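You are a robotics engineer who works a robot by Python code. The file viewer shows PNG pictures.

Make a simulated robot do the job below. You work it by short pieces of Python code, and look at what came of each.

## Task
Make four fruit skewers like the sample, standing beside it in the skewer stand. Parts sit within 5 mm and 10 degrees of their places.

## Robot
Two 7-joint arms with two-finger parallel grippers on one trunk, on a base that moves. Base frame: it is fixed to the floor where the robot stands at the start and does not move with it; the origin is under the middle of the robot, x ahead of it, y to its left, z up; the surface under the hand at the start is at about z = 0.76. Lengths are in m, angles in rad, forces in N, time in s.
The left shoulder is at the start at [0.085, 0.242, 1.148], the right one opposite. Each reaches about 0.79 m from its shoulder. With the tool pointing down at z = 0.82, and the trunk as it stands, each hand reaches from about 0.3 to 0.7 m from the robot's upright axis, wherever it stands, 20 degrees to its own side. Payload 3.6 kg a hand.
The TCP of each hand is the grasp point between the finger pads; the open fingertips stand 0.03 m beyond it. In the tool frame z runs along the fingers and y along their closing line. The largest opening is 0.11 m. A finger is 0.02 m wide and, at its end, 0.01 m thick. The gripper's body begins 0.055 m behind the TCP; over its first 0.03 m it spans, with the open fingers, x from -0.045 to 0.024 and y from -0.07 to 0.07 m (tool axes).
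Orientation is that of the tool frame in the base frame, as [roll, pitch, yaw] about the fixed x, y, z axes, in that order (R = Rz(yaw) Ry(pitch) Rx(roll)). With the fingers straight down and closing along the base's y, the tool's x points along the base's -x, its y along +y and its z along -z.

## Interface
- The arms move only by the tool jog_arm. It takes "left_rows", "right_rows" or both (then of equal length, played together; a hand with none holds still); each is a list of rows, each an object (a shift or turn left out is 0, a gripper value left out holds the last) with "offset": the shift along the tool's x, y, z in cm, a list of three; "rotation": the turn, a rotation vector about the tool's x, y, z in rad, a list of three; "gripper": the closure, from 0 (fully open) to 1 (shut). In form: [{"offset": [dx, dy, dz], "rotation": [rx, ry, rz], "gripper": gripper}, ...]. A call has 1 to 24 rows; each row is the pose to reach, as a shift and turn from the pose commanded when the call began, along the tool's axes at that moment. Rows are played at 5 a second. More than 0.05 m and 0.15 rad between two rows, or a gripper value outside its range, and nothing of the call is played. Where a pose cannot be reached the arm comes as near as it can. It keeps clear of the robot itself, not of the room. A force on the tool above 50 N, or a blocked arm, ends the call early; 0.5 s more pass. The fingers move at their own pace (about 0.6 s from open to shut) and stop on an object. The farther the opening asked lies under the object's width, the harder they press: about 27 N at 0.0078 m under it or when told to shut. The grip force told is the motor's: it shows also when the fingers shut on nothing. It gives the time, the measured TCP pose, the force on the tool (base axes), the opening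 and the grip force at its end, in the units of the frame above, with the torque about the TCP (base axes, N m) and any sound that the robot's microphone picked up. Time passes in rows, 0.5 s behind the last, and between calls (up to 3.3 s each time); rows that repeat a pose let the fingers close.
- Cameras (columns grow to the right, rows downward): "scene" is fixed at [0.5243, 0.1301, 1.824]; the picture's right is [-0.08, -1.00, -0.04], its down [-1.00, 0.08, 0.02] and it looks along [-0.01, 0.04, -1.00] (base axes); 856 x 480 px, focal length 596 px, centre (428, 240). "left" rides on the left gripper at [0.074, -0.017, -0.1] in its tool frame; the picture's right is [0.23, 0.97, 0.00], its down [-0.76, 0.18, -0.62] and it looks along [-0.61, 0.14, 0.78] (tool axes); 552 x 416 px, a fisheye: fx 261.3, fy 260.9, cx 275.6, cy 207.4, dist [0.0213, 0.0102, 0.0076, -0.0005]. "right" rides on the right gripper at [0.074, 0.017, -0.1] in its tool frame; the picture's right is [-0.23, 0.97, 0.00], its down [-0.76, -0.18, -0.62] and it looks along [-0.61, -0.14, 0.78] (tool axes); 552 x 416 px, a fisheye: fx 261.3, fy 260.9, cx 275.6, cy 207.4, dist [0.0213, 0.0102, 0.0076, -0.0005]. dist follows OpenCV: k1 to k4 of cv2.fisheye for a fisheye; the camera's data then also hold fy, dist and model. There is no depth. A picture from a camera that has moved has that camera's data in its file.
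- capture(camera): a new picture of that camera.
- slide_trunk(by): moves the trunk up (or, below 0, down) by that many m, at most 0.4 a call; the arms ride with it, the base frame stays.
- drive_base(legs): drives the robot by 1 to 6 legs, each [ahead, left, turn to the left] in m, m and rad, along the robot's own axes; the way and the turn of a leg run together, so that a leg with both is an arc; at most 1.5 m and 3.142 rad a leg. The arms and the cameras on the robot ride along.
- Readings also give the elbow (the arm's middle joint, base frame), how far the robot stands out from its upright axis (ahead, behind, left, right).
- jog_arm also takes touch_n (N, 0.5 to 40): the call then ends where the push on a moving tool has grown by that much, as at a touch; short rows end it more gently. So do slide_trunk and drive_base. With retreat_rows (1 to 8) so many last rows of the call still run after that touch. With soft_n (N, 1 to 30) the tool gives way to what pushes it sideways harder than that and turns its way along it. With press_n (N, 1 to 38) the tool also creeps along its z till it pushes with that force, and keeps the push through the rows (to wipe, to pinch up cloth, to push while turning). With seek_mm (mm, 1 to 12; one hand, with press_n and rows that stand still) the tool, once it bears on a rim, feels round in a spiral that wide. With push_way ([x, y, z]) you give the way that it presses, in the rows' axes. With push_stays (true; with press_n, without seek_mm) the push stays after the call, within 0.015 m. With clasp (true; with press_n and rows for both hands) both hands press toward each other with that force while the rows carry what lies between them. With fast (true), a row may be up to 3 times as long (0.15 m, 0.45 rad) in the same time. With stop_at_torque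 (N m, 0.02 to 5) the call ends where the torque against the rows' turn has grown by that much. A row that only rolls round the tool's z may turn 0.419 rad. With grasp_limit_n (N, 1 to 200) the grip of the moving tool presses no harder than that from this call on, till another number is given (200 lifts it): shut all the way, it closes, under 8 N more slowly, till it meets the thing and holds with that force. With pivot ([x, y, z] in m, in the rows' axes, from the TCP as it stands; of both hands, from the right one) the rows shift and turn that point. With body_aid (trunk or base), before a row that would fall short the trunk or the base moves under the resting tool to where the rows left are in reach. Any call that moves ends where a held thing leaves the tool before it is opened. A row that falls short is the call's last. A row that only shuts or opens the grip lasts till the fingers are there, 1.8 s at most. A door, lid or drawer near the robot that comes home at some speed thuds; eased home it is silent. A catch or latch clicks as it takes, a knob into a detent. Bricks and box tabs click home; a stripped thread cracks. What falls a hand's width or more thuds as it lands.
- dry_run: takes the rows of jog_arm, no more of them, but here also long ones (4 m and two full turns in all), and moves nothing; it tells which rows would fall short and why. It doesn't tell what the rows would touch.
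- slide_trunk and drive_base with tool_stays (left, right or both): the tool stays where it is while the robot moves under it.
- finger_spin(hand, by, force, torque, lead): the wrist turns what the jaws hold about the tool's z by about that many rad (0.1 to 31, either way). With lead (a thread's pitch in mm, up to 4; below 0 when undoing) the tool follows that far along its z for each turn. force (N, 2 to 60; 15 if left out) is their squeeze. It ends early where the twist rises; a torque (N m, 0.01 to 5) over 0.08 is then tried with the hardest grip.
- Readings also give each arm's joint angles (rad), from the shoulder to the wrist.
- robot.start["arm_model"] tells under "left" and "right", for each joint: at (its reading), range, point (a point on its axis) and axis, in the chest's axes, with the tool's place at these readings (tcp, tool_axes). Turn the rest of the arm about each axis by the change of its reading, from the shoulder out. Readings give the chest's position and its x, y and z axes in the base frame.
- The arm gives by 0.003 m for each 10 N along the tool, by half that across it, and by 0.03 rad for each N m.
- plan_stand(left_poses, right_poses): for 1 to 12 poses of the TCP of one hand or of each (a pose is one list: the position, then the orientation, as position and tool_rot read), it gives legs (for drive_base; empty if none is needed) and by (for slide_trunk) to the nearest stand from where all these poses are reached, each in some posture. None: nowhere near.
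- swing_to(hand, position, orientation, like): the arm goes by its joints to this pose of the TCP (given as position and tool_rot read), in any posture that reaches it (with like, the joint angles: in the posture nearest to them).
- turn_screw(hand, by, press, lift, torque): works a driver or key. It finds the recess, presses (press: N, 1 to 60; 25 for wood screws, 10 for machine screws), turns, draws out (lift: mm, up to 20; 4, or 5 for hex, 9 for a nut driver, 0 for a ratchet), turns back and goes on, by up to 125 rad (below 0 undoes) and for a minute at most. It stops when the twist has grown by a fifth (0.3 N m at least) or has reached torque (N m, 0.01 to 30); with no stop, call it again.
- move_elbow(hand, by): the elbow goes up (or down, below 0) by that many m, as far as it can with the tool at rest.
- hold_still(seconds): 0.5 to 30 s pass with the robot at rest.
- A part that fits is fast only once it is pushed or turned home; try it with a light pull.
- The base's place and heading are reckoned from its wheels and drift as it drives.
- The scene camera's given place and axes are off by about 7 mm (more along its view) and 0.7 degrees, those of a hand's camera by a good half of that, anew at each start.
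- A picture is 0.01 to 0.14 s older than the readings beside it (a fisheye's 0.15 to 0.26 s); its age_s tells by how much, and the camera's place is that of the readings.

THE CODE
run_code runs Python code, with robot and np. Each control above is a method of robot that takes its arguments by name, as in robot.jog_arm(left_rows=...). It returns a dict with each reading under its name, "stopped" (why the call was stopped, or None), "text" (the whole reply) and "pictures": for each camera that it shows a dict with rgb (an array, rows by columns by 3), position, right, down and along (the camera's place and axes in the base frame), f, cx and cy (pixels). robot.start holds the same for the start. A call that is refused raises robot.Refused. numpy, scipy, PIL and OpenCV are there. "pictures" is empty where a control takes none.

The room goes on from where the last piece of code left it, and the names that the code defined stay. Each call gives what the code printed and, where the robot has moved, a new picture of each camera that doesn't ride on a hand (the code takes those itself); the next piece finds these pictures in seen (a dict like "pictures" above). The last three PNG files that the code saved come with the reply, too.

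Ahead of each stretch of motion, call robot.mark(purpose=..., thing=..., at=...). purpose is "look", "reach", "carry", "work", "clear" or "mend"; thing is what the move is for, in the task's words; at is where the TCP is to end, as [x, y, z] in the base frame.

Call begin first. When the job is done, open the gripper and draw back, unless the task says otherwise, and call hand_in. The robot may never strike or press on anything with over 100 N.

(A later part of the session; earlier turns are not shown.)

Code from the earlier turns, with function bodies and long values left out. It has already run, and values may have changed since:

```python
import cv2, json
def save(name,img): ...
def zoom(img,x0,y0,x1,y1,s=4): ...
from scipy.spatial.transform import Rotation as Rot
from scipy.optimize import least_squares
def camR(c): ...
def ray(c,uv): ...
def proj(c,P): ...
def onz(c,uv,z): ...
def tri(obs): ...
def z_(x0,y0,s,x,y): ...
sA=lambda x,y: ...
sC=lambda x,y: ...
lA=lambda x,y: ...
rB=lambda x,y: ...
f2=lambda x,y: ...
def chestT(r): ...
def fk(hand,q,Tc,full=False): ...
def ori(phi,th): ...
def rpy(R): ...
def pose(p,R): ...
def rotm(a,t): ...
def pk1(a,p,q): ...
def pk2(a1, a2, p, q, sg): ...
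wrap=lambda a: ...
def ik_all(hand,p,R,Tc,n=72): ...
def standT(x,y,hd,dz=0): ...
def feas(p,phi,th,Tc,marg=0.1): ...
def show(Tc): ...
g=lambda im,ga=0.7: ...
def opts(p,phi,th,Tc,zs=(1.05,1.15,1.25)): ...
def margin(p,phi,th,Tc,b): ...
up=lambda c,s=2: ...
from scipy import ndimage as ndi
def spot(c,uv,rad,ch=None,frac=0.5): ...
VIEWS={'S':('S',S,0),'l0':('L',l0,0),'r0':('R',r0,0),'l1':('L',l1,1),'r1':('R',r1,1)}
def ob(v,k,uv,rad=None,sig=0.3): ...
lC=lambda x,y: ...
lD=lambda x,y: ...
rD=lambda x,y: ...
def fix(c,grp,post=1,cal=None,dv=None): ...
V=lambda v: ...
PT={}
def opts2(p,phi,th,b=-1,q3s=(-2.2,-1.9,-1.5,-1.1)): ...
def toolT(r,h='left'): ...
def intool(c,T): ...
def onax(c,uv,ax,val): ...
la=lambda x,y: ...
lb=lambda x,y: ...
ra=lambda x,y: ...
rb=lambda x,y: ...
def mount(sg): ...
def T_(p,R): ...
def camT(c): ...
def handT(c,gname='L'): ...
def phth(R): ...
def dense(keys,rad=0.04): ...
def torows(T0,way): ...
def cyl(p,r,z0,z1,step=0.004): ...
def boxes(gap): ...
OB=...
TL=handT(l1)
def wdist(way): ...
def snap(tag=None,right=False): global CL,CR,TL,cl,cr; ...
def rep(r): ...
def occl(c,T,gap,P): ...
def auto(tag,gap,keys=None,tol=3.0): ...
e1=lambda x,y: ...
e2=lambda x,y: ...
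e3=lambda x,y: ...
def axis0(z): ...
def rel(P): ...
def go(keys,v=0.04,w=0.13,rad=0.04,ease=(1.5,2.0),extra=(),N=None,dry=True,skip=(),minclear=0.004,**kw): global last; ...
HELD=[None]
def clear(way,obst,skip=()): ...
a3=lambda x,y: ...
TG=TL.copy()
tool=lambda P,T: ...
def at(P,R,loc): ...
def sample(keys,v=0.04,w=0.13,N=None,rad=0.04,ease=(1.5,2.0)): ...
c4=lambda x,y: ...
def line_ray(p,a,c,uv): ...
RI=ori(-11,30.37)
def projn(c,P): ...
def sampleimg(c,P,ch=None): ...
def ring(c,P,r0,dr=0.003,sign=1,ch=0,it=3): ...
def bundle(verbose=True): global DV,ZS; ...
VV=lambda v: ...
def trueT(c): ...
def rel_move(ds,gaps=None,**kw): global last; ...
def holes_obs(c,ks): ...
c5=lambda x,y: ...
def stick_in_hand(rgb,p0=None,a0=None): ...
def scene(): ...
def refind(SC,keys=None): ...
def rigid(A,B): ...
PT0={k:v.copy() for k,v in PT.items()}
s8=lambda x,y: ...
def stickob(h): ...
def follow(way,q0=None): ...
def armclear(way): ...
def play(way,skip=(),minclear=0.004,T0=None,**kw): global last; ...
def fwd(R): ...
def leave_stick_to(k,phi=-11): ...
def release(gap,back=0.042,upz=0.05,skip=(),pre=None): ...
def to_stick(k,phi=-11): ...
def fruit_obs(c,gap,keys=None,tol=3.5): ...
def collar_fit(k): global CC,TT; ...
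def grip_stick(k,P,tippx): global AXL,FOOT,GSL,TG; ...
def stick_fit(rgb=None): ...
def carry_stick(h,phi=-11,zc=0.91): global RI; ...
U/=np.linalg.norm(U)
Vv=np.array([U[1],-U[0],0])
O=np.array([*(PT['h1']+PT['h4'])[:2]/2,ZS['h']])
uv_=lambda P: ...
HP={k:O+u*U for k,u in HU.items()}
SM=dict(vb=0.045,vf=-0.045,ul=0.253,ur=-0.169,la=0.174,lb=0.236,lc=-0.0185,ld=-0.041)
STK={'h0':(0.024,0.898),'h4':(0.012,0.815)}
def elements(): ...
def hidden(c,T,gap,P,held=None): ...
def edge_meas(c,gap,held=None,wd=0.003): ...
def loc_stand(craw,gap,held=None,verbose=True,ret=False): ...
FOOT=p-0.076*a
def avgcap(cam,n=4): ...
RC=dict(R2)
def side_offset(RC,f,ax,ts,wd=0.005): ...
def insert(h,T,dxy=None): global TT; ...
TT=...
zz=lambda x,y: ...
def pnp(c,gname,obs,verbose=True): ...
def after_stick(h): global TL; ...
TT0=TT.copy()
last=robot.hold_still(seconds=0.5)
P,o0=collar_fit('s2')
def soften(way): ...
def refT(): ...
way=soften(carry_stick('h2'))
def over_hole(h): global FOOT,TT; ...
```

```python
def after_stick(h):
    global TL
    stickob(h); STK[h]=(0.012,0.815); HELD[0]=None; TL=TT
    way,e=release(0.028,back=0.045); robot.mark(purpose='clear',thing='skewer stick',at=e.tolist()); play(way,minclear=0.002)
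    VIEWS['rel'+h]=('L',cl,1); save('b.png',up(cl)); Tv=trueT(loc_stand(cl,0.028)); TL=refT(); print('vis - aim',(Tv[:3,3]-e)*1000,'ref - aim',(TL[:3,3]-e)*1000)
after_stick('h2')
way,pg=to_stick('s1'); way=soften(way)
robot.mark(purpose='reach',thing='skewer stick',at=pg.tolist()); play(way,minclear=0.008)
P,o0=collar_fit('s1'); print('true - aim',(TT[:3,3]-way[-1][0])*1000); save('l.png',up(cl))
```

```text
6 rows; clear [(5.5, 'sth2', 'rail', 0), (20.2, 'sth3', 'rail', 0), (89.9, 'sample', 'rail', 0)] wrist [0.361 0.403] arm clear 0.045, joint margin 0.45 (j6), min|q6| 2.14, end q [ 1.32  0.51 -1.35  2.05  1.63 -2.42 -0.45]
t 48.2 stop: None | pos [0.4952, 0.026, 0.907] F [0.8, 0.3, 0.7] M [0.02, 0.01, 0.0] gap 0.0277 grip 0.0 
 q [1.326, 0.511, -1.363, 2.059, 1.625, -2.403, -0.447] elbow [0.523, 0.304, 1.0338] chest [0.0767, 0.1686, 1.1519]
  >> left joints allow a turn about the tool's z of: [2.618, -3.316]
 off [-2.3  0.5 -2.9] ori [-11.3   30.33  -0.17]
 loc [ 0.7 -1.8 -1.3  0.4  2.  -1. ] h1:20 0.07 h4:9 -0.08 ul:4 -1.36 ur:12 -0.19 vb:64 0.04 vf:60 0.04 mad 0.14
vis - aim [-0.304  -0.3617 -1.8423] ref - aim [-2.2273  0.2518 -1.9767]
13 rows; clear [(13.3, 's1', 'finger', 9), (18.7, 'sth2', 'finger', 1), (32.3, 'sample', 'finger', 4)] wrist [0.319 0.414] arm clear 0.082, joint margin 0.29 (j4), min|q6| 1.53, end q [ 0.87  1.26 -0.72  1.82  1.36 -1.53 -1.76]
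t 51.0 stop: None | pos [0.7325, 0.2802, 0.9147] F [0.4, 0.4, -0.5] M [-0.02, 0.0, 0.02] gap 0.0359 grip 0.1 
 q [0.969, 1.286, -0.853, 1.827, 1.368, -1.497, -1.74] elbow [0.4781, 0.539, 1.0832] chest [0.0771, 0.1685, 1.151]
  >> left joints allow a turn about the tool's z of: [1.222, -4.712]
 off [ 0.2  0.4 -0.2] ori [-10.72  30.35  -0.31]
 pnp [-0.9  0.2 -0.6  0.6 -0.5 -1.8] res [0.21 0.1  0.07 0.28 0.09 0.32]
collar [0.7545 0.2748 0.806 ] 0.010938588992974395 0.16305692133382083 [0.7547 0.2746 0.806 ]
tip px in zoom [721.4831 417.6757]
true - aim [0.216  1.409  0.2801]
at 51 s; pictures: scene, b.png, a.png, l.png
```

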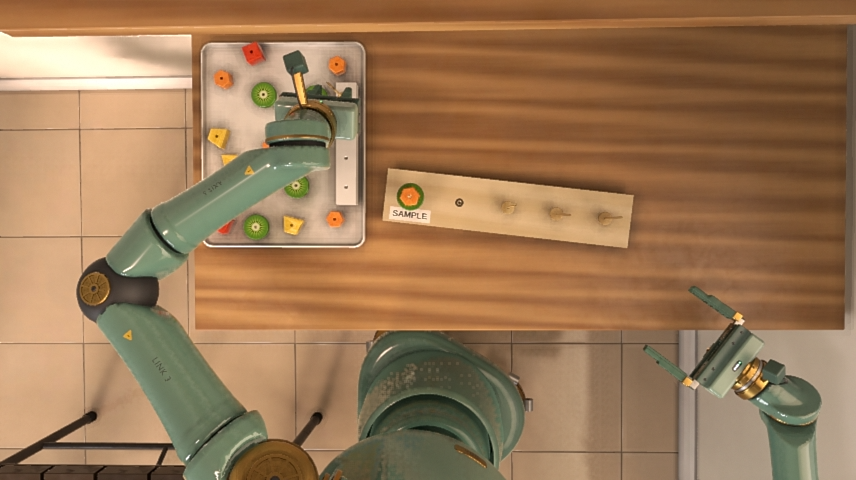

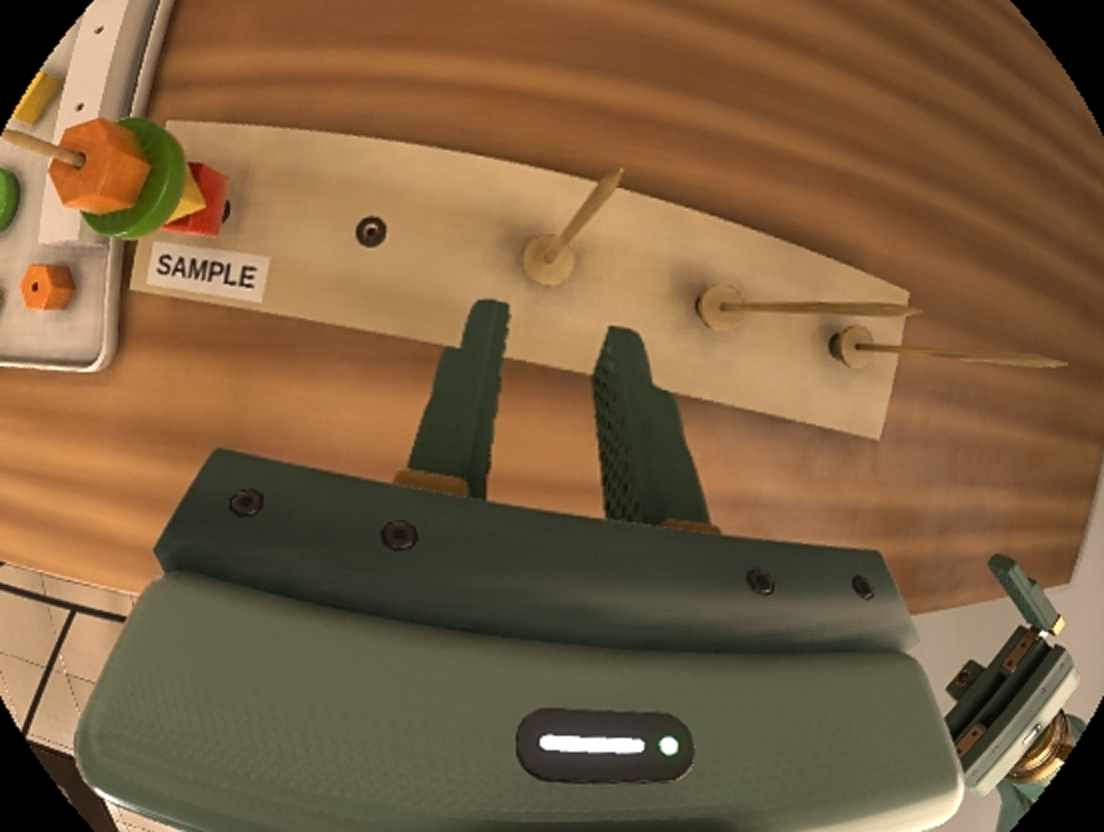

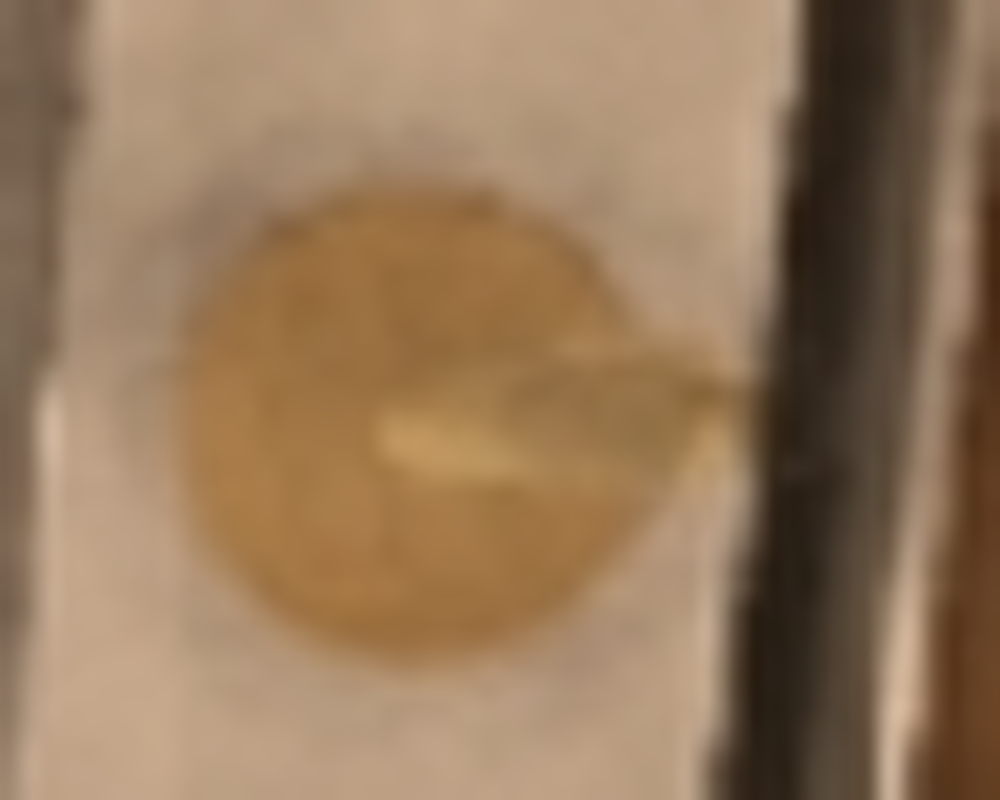

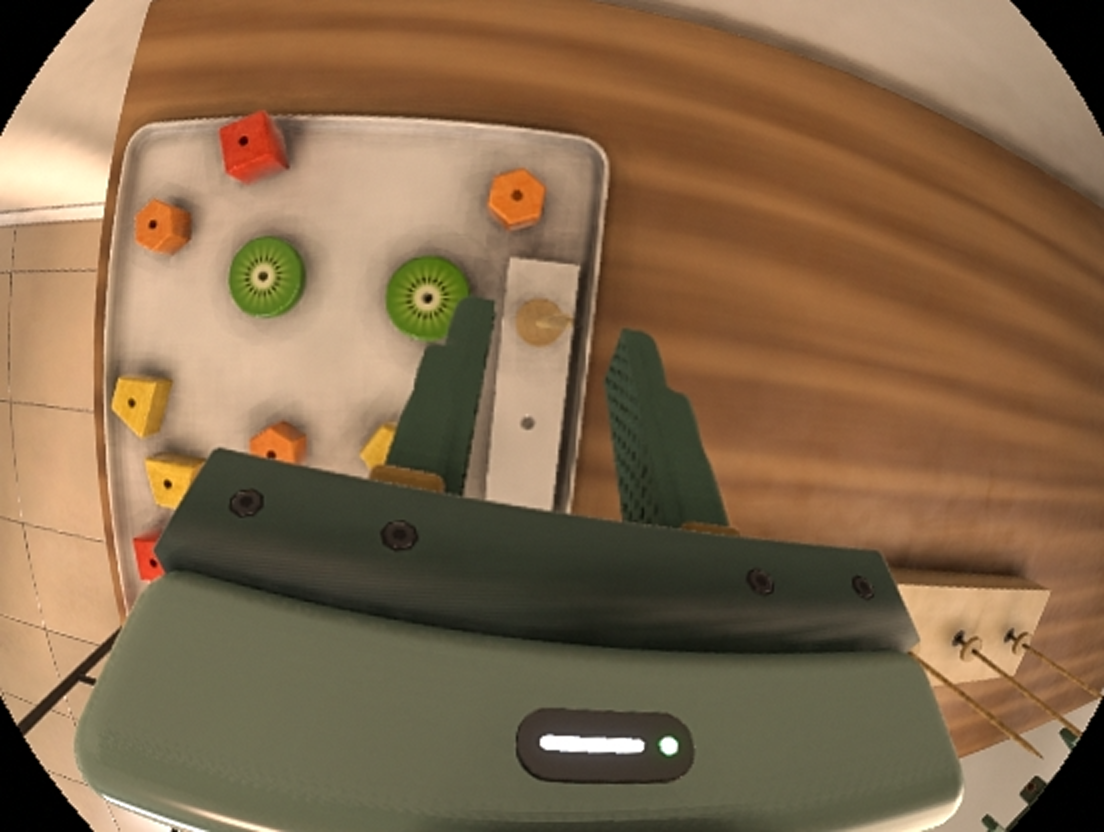

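```python
SM['la']=0.1718; SM['ul']=0.2515; SM['lc']=-0.0205; SM['ld']=-0.0415
def elements():
    E=[]
    for u in np.arange(SM['ur']+0.006,SM['ul']-0.004,0.005): E+=[(O+u*U+SM['vb']*Vv,Vv,-1,'vb',1),(O+u*U+SM['vf']*Vv,-Vv,-1,'vf',-1)]
    for v in np.arange(-0.04,0.041,0.004): E+=[(O+SM['ul']*U+v*Vv,U,-1,'ul',1),(O+SM['ur']*U+v*Vv,-U,-1,'ur',-1)]
    for v in np.linspace(SM['ld']+0.002,SM['lc']-0.002,12): E+=[(O+SM['la']*U+v*Vv,-U,-1,'la',-1)]
    for k in HP:
        for t in np.linspace(0,2*np.pi,20,endpoint=False): n=np.cos(t)*U+np.sin(t)*Vv; E.append((HP[k]+0.00725*n,n,1,k,0))
    return E
for it in range(2):
    acc={}
    for v,gp_ in (('l9',0.004),('relh3',0.028),('relh2',0.028)):
        c,r,nm,sg=loc_stand(VIEWS[v][1],gp_,verbose=it==1,ret=True)
        for k in ('la','ul'):
            if (nm==k).sum()>2: acc.setdefault(k,[]).append(np.median(r[nm==k]*sg[nm==k]))
    for k in acc: SM[k]+=np.mean(acc[k])/1000
print(SM)
grip_stick('s1',P,z_(*o0,20,745,410))
way=soften(carry_stick('h1')); print(clear(way,OB),armclear(way)[0]); print(np.array([w[0]+w[1]@FOOT for w in way]))
```

```text
loc [-0.6  0.1  0.8 -1.   2.6  2.4] la:2 0.14 ur:15 0.03 vb:79 0.01 vf:58 0.01 mad 0.07
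 loc [-0.6 -2.7  0.1  0.2  1.5 -0.1] h1:20 0.05 la:12 0.22 ul:4 -0.31 ur:15 0.02 vb:61 0.02 vf:59 0.03 mad 0.13
 loc [ 0.5 -2.1 -1.4 -0.7  2.4 -0.9] h1:20 0.06 h4:9 -0.02 la:12 0.31 ul:4 -0.20 ur:12 -0.18 vb:64 0.05 vf:60 0.04 mad 0.13
{'vb': np.float64(0.04502543504243406), 'vf': np.float64(-0.04499926478777268), 'ul': np.float64(0.25175127315320056), 'ur': np.float64(-0.1688731221497427), 'la': np.float64(0.1703427299780629), 'lb': 0.236, 'lc': -0.0205, 'ld': -0.0415}
tip [0.7516 0.2783 0.9305] lean [-0.0231  0.0282  1.    ]
7 rows; clear [(51.9, 'k2', 'finger', 4), (58.1, 'o2', 'finger', 4), (77.4, 'sample', 'wrist', 5)] wrist [0.417 0.444] arm clear 0.079, joint margin 0.70 (j4), min|q6| 1.34, end q [ 0.9   1.2  -0.89  1.69  1.23 -1.34 -1.81]
t 53.0 stop: None | pos [0.7487, 0.2727, 0.8575] F [1.1, -0.1, 0.5] M [-0.04, -0.04, 0.0] gap 0.0029 grip 26.9 
 q [0.897, 1.197, -0.883, 1.693, 1.23, -1.342, -1.805] elbow [0.4809, 0.521, 1.0572] chest [0.0771, 0.1685, 1.151]
  >> left joints allow a turn about the tool's z of: [1.222, -6.283]
 off [-1.5 -2.4  2.5] ori [-10.76  30.31   0.45]
 pnp [-0.8 -0.4 -0.1 -0.8  0.6 -3.3] res [0.31 0.14 0.12 0.28 0.13 0.22]
 stick fit n 24 sd 0.029 angle 29.03 foot n 7.89
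foot in world [0.7542 0.2717 0.7715] expected [0.7554 0.2737 0.769 ] axis [-0.0194  0.0118  0.9997]
[(np.float64(20.9), 'sample', 'rail', 16), (np.float64(22.7), 'sth2', 'rail', 16), (np.float64(28.2), 'sample', 'held', 9), (np.float64(33.0), 'k2', 'held', 0), (np.float64(47.3), 'o2', 'held', 0)] arm clear 0.075, joint margin 0.33 (j4), min|q6| 1.35, end q [ 1.14  0.78 -1.18  2.12  1.42 -2.18 -0.81]
[[0.7541 0.2718 0.7769]
 [0.7537 0.272  0.7933]
 [0.7535 0.2721 0.8101]
 [0.7537 0.272  0.8362]
 [0.7527 0.2707 0.8749]
 [0.7327 0.2522 0.9063]
 [0.7008 0.2232 0.9107]
 [0.6684 0.194  0.9102]
 [0.6356 0.1655 0.9089]
 [0.6024 0.1376 0.9067]
 [0.5725 0.1117 0.8911]
 [0.5633 0.101  0.8558]
 [0.5615 0.0975 0.8301]
 [0.561  0.0964 0.8148]
 [0.5609 0.0962 0.8039]
 [0.5609 0.0962 0.8008]
 [0.5609 0.0962 0.8003]]
at 53 s; pictures: scene
```

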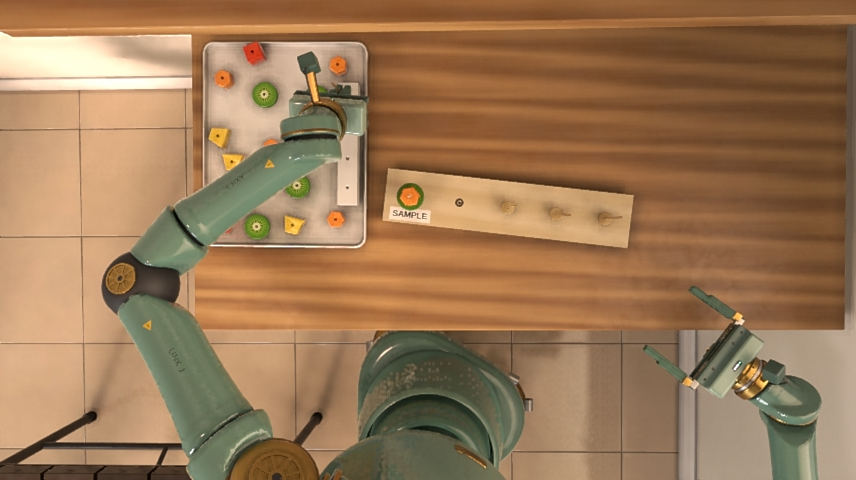

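```python
FT=0.0783
p,a=stick_fit(); FOOT=p-FT*a
way=soften(carry_stick('h1'))
robot.mark(purpose='carry',thing='skewer stick',at=at([*PT['h1'][:2],0.773],RI,FOOT).tolist())
play(way,T0=TG,minclear=0.015)
def over_hole(h):
    global TT,FOOT
    TT=trueT(loc_stand(cl,0.004)); p,a=stick_fit(); FOOT=p-FT*a; f=TT[:3,:3]@FOOT+TT[:3,3]; print('foot',f,(HP[h]-f)*1000,TT[:3,:3]@a,'ref-vis',(refT()[:3,3]-TT[:3,3])*1000)
    RC['rgb']=avgcap('right')['rgb']; print(side_offset(RC,f,TT[:3,:3]@a,[0.003,0.006,0.01,0.014,0.018,0.022,0.026,0.03]))
    u=proj(RC,f)[0].astype(int); save('a.png',zoom(RC['rgb'],u[0]-30,u[1]-40,u[0]+30,u[1]+15,16)); save('l.png',up(cl))
over_hole('h1')
```

```text
stick fit n 24 sd 0.029 angle 29.03 foot n 7.89
17 rows; clear [(21.9, 'sample', 'rail', 16), (23.8, 'sth2', 'rail', 16), (28.9, 'sample', 'held', 9)] wrist [0.33 0.44] arm clear 0.077, joint margin 0.33 (j4), min|q6| 1.35, end q [ 1.14  0.78 -1.18  2.12  1.43 -2.19 -0.81]
t 56.6 stop: None | pos [0.5565, 0.0997, 0.8871] F [-0.1, -0.1, 0.8] M [0.05, 0.0, 0.01] gap 0.0029 grip 26.6 
 q [1.145, 0.789, -1.182, 2.117, 1.428, -2.171, -0.827] elbow [0.516, 0.4003, 1.0221] chest [0.0771, 0.1692, 1.151]
  >> left joints allow a turn about the tool's z of: [2.094, -3.84]
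 off [ 1.8  1.9 -3. ] ori [-11.22  28.95  -0.27]
 loc [-0.5  0.3 -2.7 -0.   1.4  0.2] h3:2 0.27 h4:3 -0.19 la:12 0.03 ul:1 -0.35 ur:9 -0.13 vb:83 -0.00 vf:50 0.01 mad 0.13
 stick fit n 24 sd 0.036 angle 29.20 foot n 7.58
foot [0.5626 0.0991 0.8   ] [-1.6504 -2.9046 -5.674 ] [ 0.0035 -0.0041  1.    ] ref-vis [-0.8394 -0.3349 -1.9448]
(array([ 0.8273, -0.5617,  0.    ]), array([0.43, 0.7 , 0.36, 0.58, 0.61, 1.07, 1.31, 0.81]))
at 57 s; pictures: scene, a.png, l.png
```

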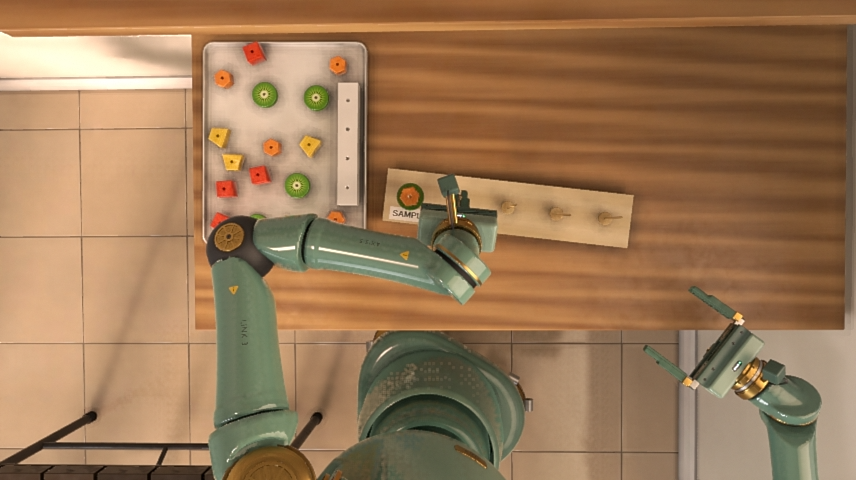

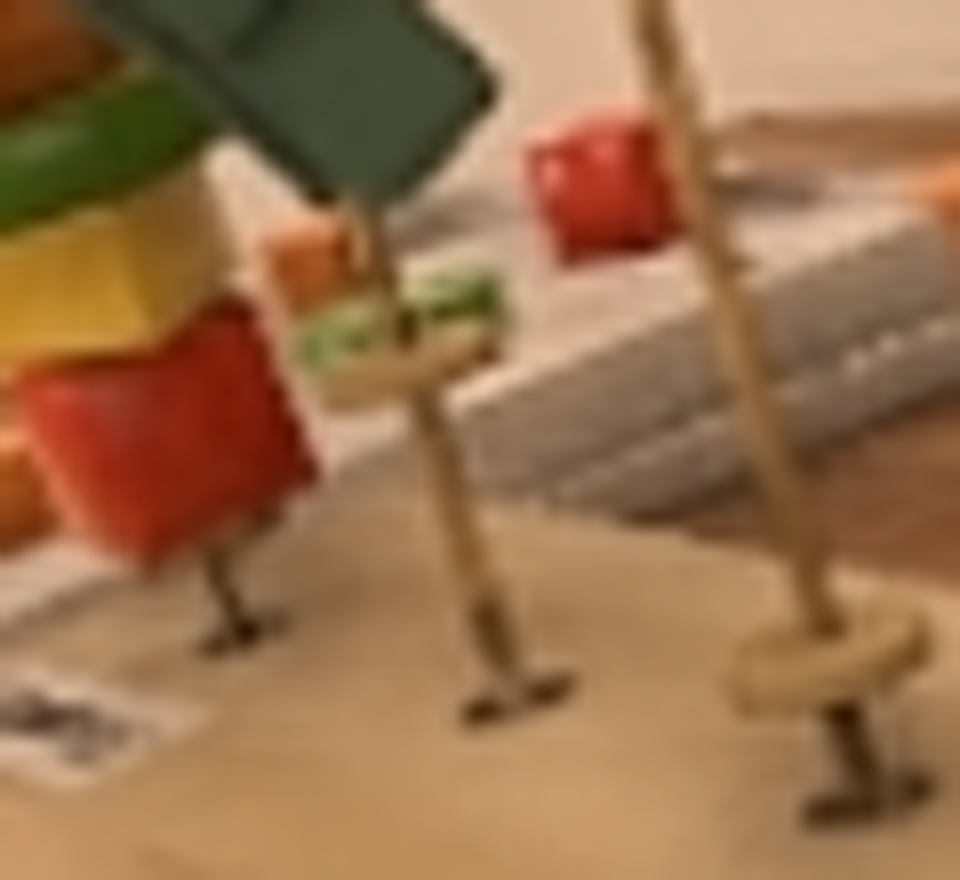

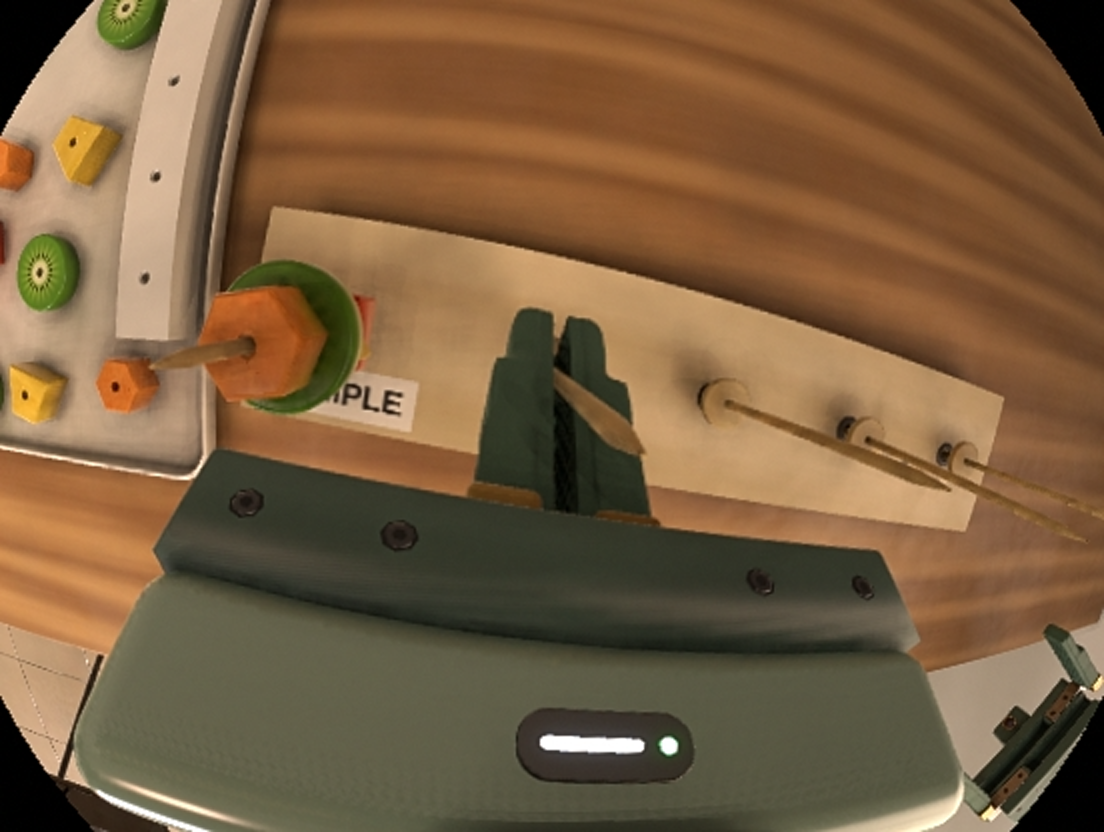

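```python
def insert(h,T,dxy=None):
    f=T[:3,:3]@FOOT+T[:3,3]; d=(HP[h]-f)[:2] if dxy is None else np.array(dxy); print('shift',d*1000,'foot z',f[2])
    zs=[z for z in (0.7965,0.794,0.791,0.786,0.781,0.777,0.774,0.772,0.7705) if z<f[2]-0.001]
    rel_move([(d[0],d[1],min(0,0.799-f[2]))]+[(d[0],d[1],z-f[2]) for z in zs],touch_n=5)
    global TT
    TT=trueT(loc_stand(cl,0.004)); p,a=stick_fit(); print('foot now',TT[:3,:3]@(p-FT*a)+TT[:3,3]-HP[h])
insert('h1',TT,(-0.0018,-0.0028))
```

```text
shift [-1.8 -2.8] foot z 0.7999771334918496
t 59.3 stop: stopped in row 10 (left hand): the force on the tool changed by as much as was asked; the commanded pose now lies on the row's line, as far along as the tool got | pos [0.5554, 0.0963, 0.8604] F [1.3, 1.2, 3.3] M [0.06, -0.07, 0.02] gap 0.0028 grip 27.2 
 q [1.096, 0.766, -1.206, 2.082, 1.323, -2.115, -0.855] elbow [0.5089, 0.3964, 1.0073] chest [0.077, 0.1693, 1.151]
  >> left joints allow a turn about the tool's z of: [2.094, -4.887]
  >> stopped in row 10 (left hand): the force on the tool changed by as much as was asked; the commanded pose now lies on the row's line, as far along as the tool got
 moved [ -2.7  -2.8 -24.9]
 loc [-0.4 -0.2 -0.9  0.6  1.4 -0.9] h3:2 -0.06 la:12 0.02 ur:9 -0.14 vb:83 -0.01 vf:14 0.05 mad 0.11
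 stick fit n 24 sd 0.031 angle 29.44 foot n 7.16
foot now [-0.0007  0.0003 -0.0211]
at 59 s; pictures: scene
```

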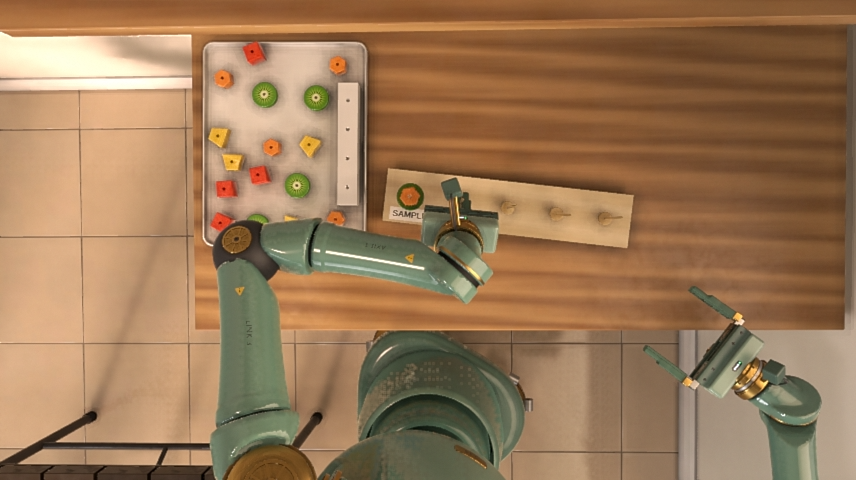

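```python
after_stick('h1')
SC=scene(); save('a.png',zoom(SC['rgb'],440,170,650,250,7))
RC['rgb']=avgcap('right')['rgb']; save('c.png',zoom(RC['rgb'],180,0,400,130,6))
```

```text
6 rows; clear [(6.2, 'sth1', 'rail', 0), (19.5, 'sth2', 'rail', 0), (20.7, 'sample', 'rail', 0)] wrist [0.305 0.353] arm clear 0.062, joint margin 0.24 (j4), min|q6| 2.12, end q [ 1.22  0.76 -1.25  2.28  1.64 -2.4  -0.52]
t 61.5 stop: None | pos [0.5106, 0.1036, 0.9106] F [1.5, 0.7, -1.1] M [0.0, 0.0, 0.01] gap 0.0279 grip 0.0 
 q [1.23, 0.768, -1.255, 2.272, 1.628, -2.375, -0.531] elbow [0.5235, 0.3861, 1.0346] chest [0.0771, 0.1692, 1.151]
  >> left joints allow a turn about the tool's z of: [2.443, -3.491]
 off [-0.8 -1.6 -0.9] ori [-11.19  29.06  -0.11]
 loc [-0.3 -1.2 -0.9 -0.3  2.5  0.7] h3:8 0.14 h4:9 0.04 la:12 0.00 ul:5 -0.26 ur:11 -0.18 vb:50 0.08 vf:61 0.04 mad 0.13
vis - aim [ 0.5181 -1.5498 -0.243 ] ref - aim [-0.5125 -1.4502 -0.7804]
at 62 s; pictures: scene, b.png, a.png, c.png
```

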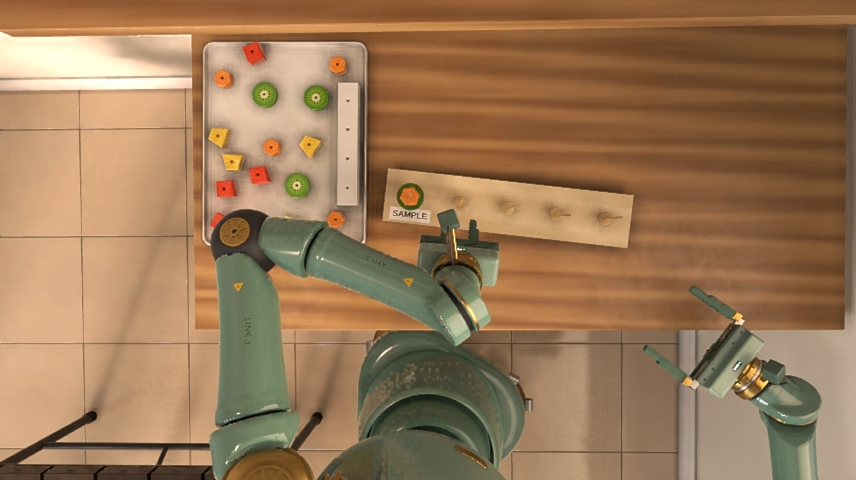

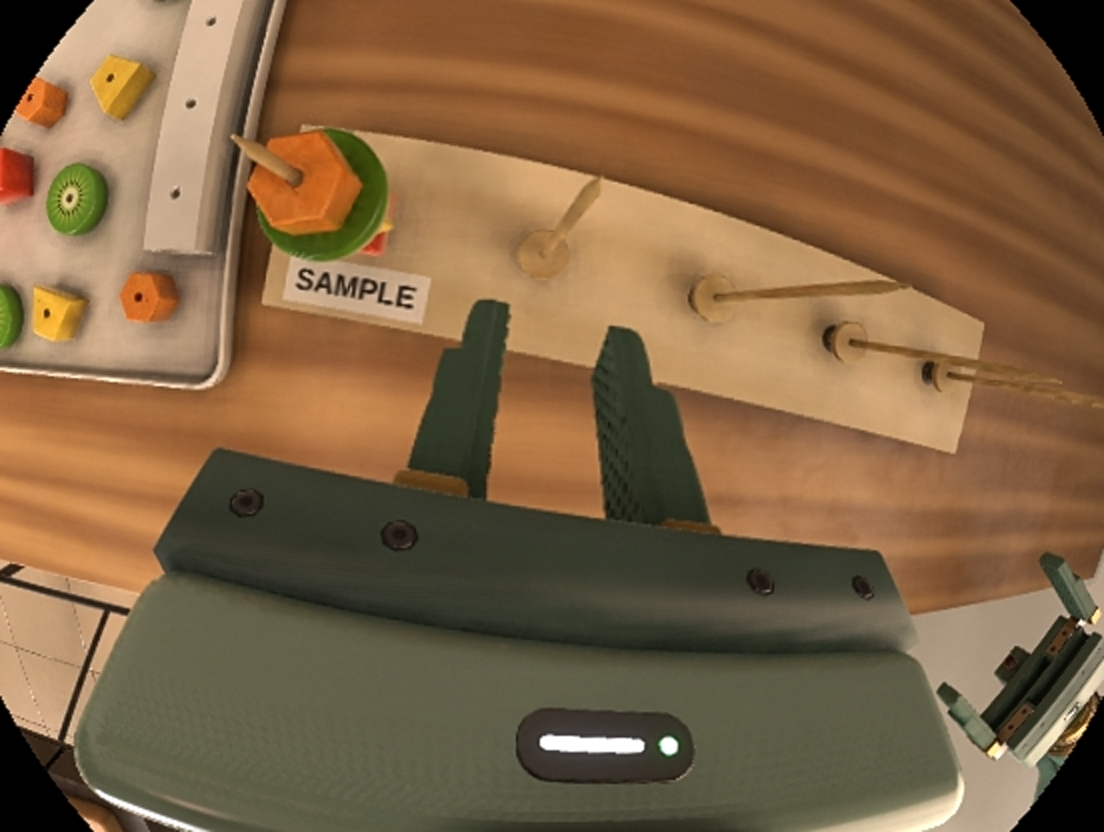

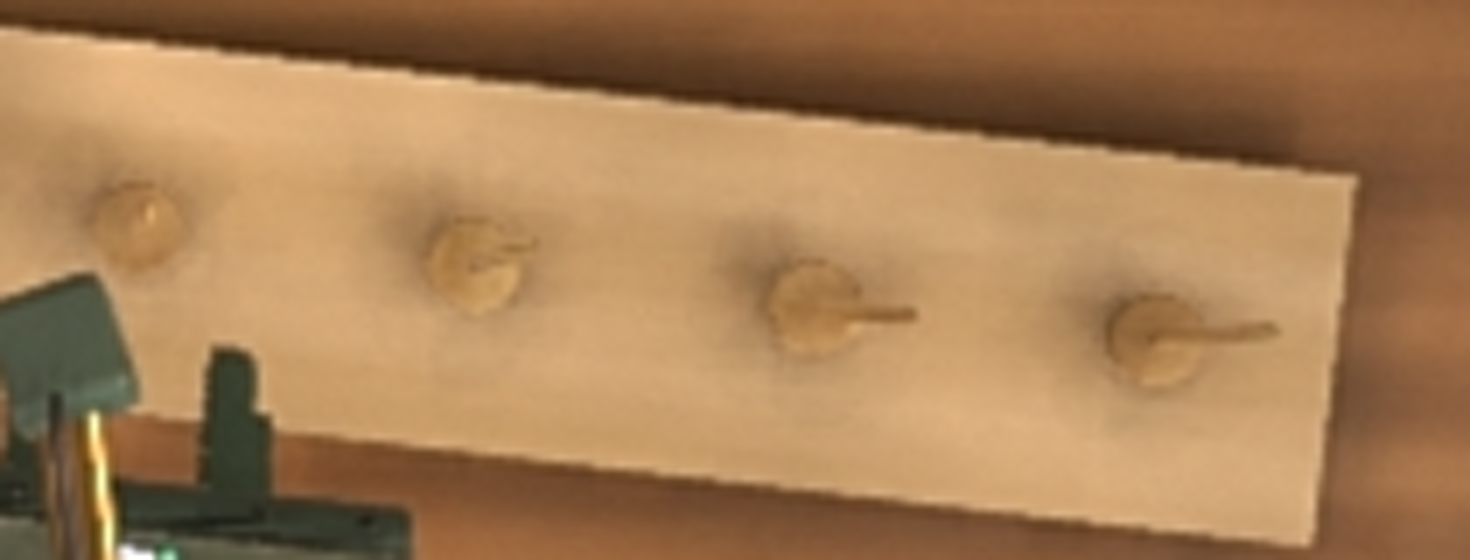

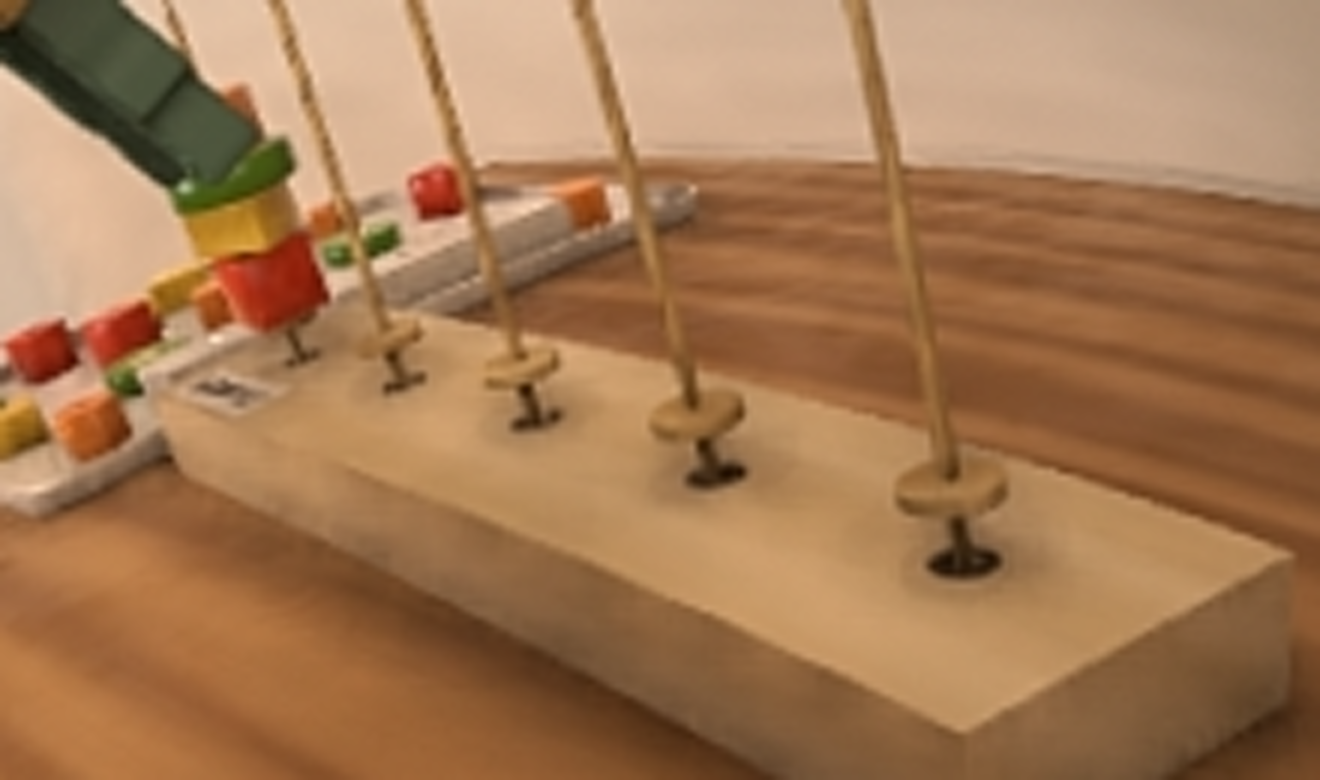

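```python
LV={v:loc_stand(VIEWS[v][1],gp_,verbose=False) for v,gp_ in (('l8',.028),('l9',.004),('relh3',.028),('relh2',.028),('relh1',.028))}
tp={('l8','h4'):(576,176),('l9','h4'):(942,481),('relh3','h4'):(912,317),('relh2','h4'):(1067,364),('relh3','h3'):(610,243),('relh2','h3'):(921,311),('relh1','h3'):(1061,382),('relh2','h2'):(622,170),('relh1','h2'):(911,287),('relh1','h1'):(601,178),('relh1','h0'):(232,136),('relh2','h0'):(3,133)}
def crop(c,uv,w=10,s=14,marks=()):
    x0,y0=int(round(uv[0]))-w,int(round(uv[1]))-w; im=cv2.copyMakeBorder(c['rgb'],40,40,40,40,cv2.BORDER_CONSTANT)
    z=zoom(im,x0+40,y0+40,x0+40+2*w,y0+40+2*w,s).astype(float); lo,hi=np.percentile(z,1),np.percentile(z,99.5); z=np.clip((z-lo)/(hi-lo)*255,0,255).astype(np.uint8).copy()
    for m in marks:
        u=(np.array(m)-[x0,y0]+.5)*s; cv2.circle(z,(int(u[0]),int(u[1])),2,(0,255,255),-1)
    return z
tiles=[crop(LV[v],f2(*p),marks=[f2(*p)]) for (v,h),p in tp.items()]
save('a.png',np.concatenate([np.concatenate(tiles[i:i+4],1) for i in (0,4,8)],0))
for h in ('h4','h3','h2','h0'):
    P,e=tri([(LV[v],f2(*p)) for (v,k),p in tp.items() if k==h]); print(h,P,(P-HP[h])[:2]*1000,e)
```

```text
h4 [ 0.5118 -0.1375  0.9351] [0.1002 6.6447] [array([-0.1,  0.3]), array([ 0.6, -0.2]), array([-0.5, -0.1]), array([0.1, 0.1])]
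h3 [ 0.5217 -0.0623  0.9353] [-6.3396  1.726 ] [array([-0.3,  0. ]), array([0.5, 0.2]), array([-0.2, -0.2])]
h2 [0.5444 0.0158 0.9354] [-0.1188 -0.2874] [array([-0.5,  1.5]), array([ 0.6, -1.1])]
h0 [0.5761 0.1806 0.9229] [-1.1818  4.2428] [array([-0.2,  1.5]), array([ 0.1, -1.3])]
at 62 s; pictures: a.png
```

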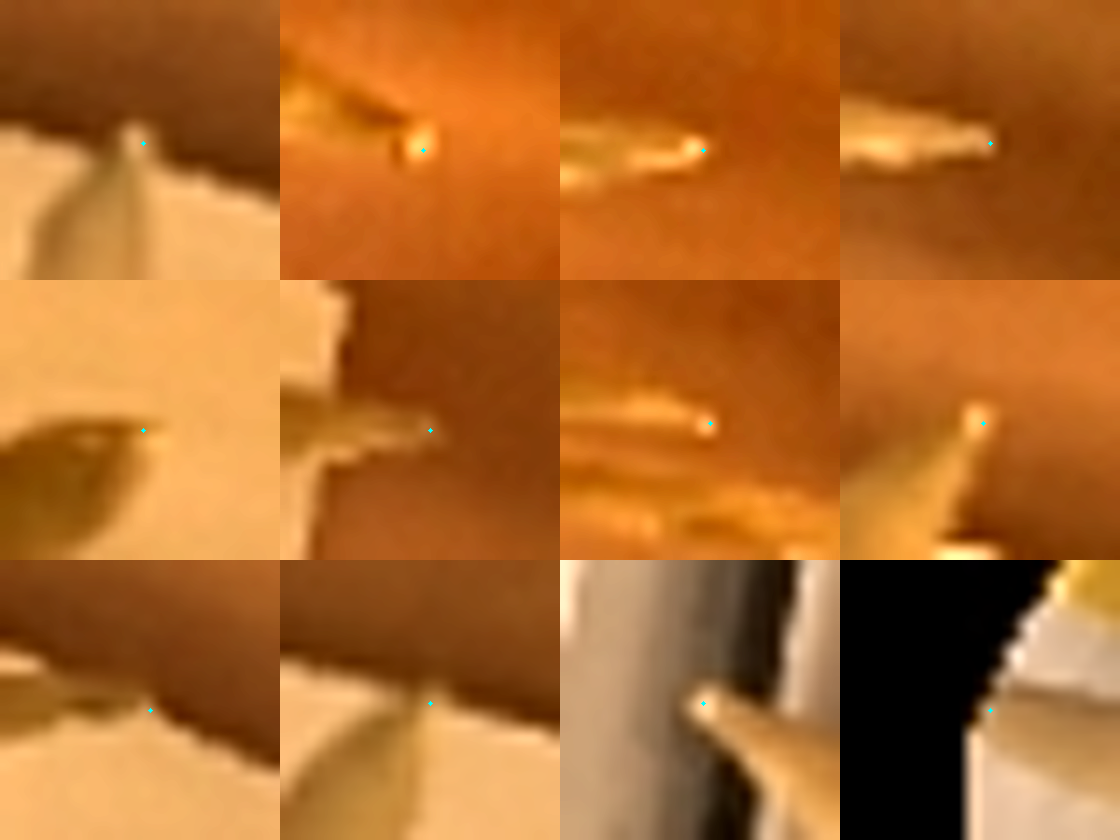

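```python
ZT=0.9352
TIPS={'h4':np.array([0.5118,-0.1375,ZT]),'h3':np.array([0.5217,-0.0623,ZT]),'h2':onz(LV['relh1'],f2(911,286),ZT),'h1':onz(LV['relh1'],f2(601,177),ZT)}
print({k:(v-HP[k])[:2]*1000 for k,v in TIPS.items()})
SREF=avgcap('scene',6); RREF=avgcap('right',6)
ZF=0.7625; DIM={'r':[0.014],'y':[0.016,0.010,0.012,0.014],'o':[0.015],'k':[0.022]}
def poly(t,D=None):
    D=D or DIM[t]
    if t=='r': return np.array([[1,1],[-1,1],[-1,-1],[1,-1]])*D[0]
    if t=='y': return np.array([[D[3],D[1]],[-D[2],D[0]],[-D[2],-D[0]],[D[3],-D[1]]])   # x points to the narrow end
    n=6 if t=='o' else 36; a=np.arange(n)*2*np.pi/n; return np.stack([np.cos(a),np.sin(a)],1)*D[0]
def verts(t,x,y,yaw,z0,z1,D=None):
    c_,s_=np.cos(yaw),np.sin(yaw); p=poly(t,D)@np.array([[c_,s_],[-s_,c_]])+[x,y]
    return np.r_[np.c_[p,np.full(len(p),z0)],np.c_[p,np.full(len(p),z1)]]
def satimg(c):
    im=c['rgb'].astype(np.float32); return (im.max(2)-im.min(2))/(im.max(2)+15)
def sil_meas(c,Vx,sat,wpx=3.0,mask=None):
    uv=proj(c,Vx); h=cv2.convexHull(uv.astype(np.float32),returnPoints=False)[:,0]; ctr=uv.mean(0); out=[]; ss=np.linspace(-wpx,wpx,31)
    for i,j in zip(h,np.roll(h,-1)):
        d=uv[j]-uv[i]; L_=np.linalg.norm(d)
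        if L_<2.5: continue
        n=np.array([d[1],-d[0]])/L_; n*=np.sign(n@(uv[i]-ctr))
        for t in (np.linspace(0.18,0.82,max(2,int(L_/2.5))) if L_>6 else [0.5]):
            X=Vx[i]+t*(Vx[j]-Vx[i]); u=proj(c,X)[0]
            if mask is not None and mask(X): continue
            q=u+ss[:,None]*n; I=ndi.map_coordinates(sat,[q[:,1],q[:,0]],order=1,mode='nearest'); G=-ndi.gaussian_filter1d(I,2,order=1,mode='nearest'); m=G.argmax()
            if 1<m<29 and I[:8].mean()-I[-8:].mean()>0.12: out.append((i,j,t,n,q[m]))
    return out
def sil_res(c,Vx,M):
    X=np.array([Vx[i]+t*(Vx[j]-Vx[i]) for i,j,t,n,q in M]); return ((proj(c,X)-np.array([m[4] for m in M]))*np.array([m[3] for m in M])).sum(1)
YAW={'r1':23,'r2':6,'r3':-2,'r4':-27,'y1':68,'y2':175,'y3':51,'y4':160,'o1':0,'o2':0,'o3':0,'o4':0,'k1':0,'k2':0,'k3':0,'k4':0}
def fit_yaw(c,k,P,yaw0,sat=None,mask=None,search=False):
    sat=satimg(c) if sat is None else sat; best=None
    for y0 in ([yaw0+d for d in (-20,0,20)] if search else [yaw0]):
        x=np.array([P[0],P[1],np.radians(y0),0]); f=lambda x:verts(k[0],x[0],x[1],x[2],P[2]-(ZS[k[0]]-ZF),P[2])
        for w in (3,2.5,2):
            M=sil_meas(c,f(x),sat,w,mask)
            if len(M)<6: break
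            s=least_squares(lambda x:np.r_[sil_res(c,f(x),M)-x[3],(x[:2]-P[:2])/0.0004,x[3]],x,loss='soft_l1',f_scale=0.4,x_scale=[.001,.001,.05,1]); x=s.x
        else:
            sc=np.mean(abs(s.fun[:-3]))/len(M)
            if best is None or sc<best[0]: best=(sc,np.degrees(x[2]),np.round((x[:2]-P[:2])*1000,1),round(x[3],2),len(M),round(np.mean(abs(s.fun[:-3])),2))
    return best
VL={v:VV(v) for v in ('l1','l2','l3')}; SAT={v:satimg(VL[v]) for v in VL}
# shape of the wedge, hexagon and cube
for t,items in {'y':[('l3','y3'),('l3','y1'),('l2','y3'),('l2','y1'),('l2','y2'),('l1','y4')],'r':[('l3','r2'),('l3','r3'),('l3','r4'),('l2','r2'),('l1','r4')]}.items():
    n=len(DIM[t]); x=np.r_[DIM[t],ZF,[np.radians(YAW[k]) for v,k in items]]
    F=lambda x,i:verts(t,*PT0[items[i][1]][:2],x[n+1+i],x[n],ZS[t],list(x[:n]))
    for w in (3,2,2):
        Ms=[sil_meas(VL[v],F(x,i),SAT[v],w) for i,(v,k) in enumerate(items)]
        s=least_squares(lambda x:np.concatenate([sil_res(VL[v],F(x,i),Ms[i]) for i,(v,k) in enumerate(items)]),x,loss='soft_l1',f_scale=0.4,x_scale=[.001]*(n+1)+[.05]*len(items)); x=s.x
    print(t,x[:n+1]*1000,np.degrees(x[n+1:]),np.mean(abs(s.fun))); DIM[t]=list(x[:n])
for v,k in [('l3','o3'),('l2','o3'),('l1','o4'),('l1','o2'),('l1','o1'),('l2','r4'),('l2','r3')]: print(v,k,fit_yaw(VL[v],k,PT0[k],YAW[k],SAT[v],search=k[0]=='o'))
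S0=V('S'); sS=satimg(S0)
for k in ('o1','o2','o3','o4','r1'): print('S',k,fit_yaw(S0,k,PT0[k],YAW[k],sS,search=k[0]=='o'))
print(ring(VL['l3'],PT0['k3']-[0,0,0.005],0.022,sign=-1,ch=(0,1,-1.3)))
save('a.png',zoom(VIEWS['l3'][1]['rgb'],5,55,225,285,5))
```

```text
{'h4': array([0.1482, 6.6905]), 'h3': array([-6.3702,  1.7488]), 'h2': array([-0.4619, -0.0332]), 'h1': array([-0.6944,  0.4276])}
y [ 17.3001  11.0502  13.643   14.9772 764.4989] [ 49.7292  68.4923  49.7939  68.3764 172.3576 164.5543] 0.5010155888878752
r [ 13.1563 763.3735] [  6.4987   1.0725 -31.4418   6.4713 -30.8385] 0.47909191942509893
l3 o3 (np.float64(0.009512601844900126), np.float64(-0.5675415089397875), array([ 0.2, -0.1]), np.float64(0.2), 45, np.float64(0.43))
l2 o3 (np.float64(0.00862820762879477), np.float64(-2.4714556197236313), array([ 0.4, -0.1]), np.float64(0.14), 34, np.float64(0.29))
l1 o4 (np.float64(0.017374689188697542), np.float64(23.067142415020253), array([ 0.4, -0.1]), np.float64(0.07), 20, np.float64(0.35))
l1 o2 (np.float64(0.03066691811095995), np.float64(-26.908119795699974), array([ 0., -0.]), np.float64(0.3), 10, np.float64(0.31))
l1 o1 (np.float64(0.009451095805544372), np.float64(4.272321632996067), array([ 0. , -0.1]), np.float64(0.17), 14, np.float64(0.13))
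l2 r4 (np.float64(0.012804989009212682), np.float64(-30.05392748010172), array([0.2, 0.8]), np.float64(0.41), 39, np.float64(0.5))
l2 r3 (np.float64(0.007111784121463389), np.float64(0.9100276967568164), array([0.3, 0. ]), np.float64(0.12), 42, np.float64(0.3))
S o1 (np.float64(0.01678351267566845), np.float64(2.629828192497528), array([ 0.1, -0.1]), np.float64(0.06), 20, np.float64(0.34))
S o2 (np.float64(0.025540222268317904), np.float64(-14.410691241793096), array([1. , 0.1]), np.float64(0.39), 20, np.float64(0.51))
S o3 (np.float64(0.01906776723172818), np.float64(-7.017145436356168), array([0.5, 0. ]), np.float64(0.1), 20, np.float64(0.38))
S o4 (np.float64(0.016881218213537816), np.float64(16.828192345479362), array([0.5, 0.1]), np.float64(0.16), 18, np.float64(0.3))
S r1 (np.float64(0.011684029094782757), np.float64(16.334032740944334), array([0.1, 0.3]), np.float64(0.31), 26, np.float64(0.3))
(array([0.6175, 0.376 , 0.7701]), np.float64(0.02252476742727105), np.float64(0.1947157105231974))
at 62 s; pictures: a.png
```

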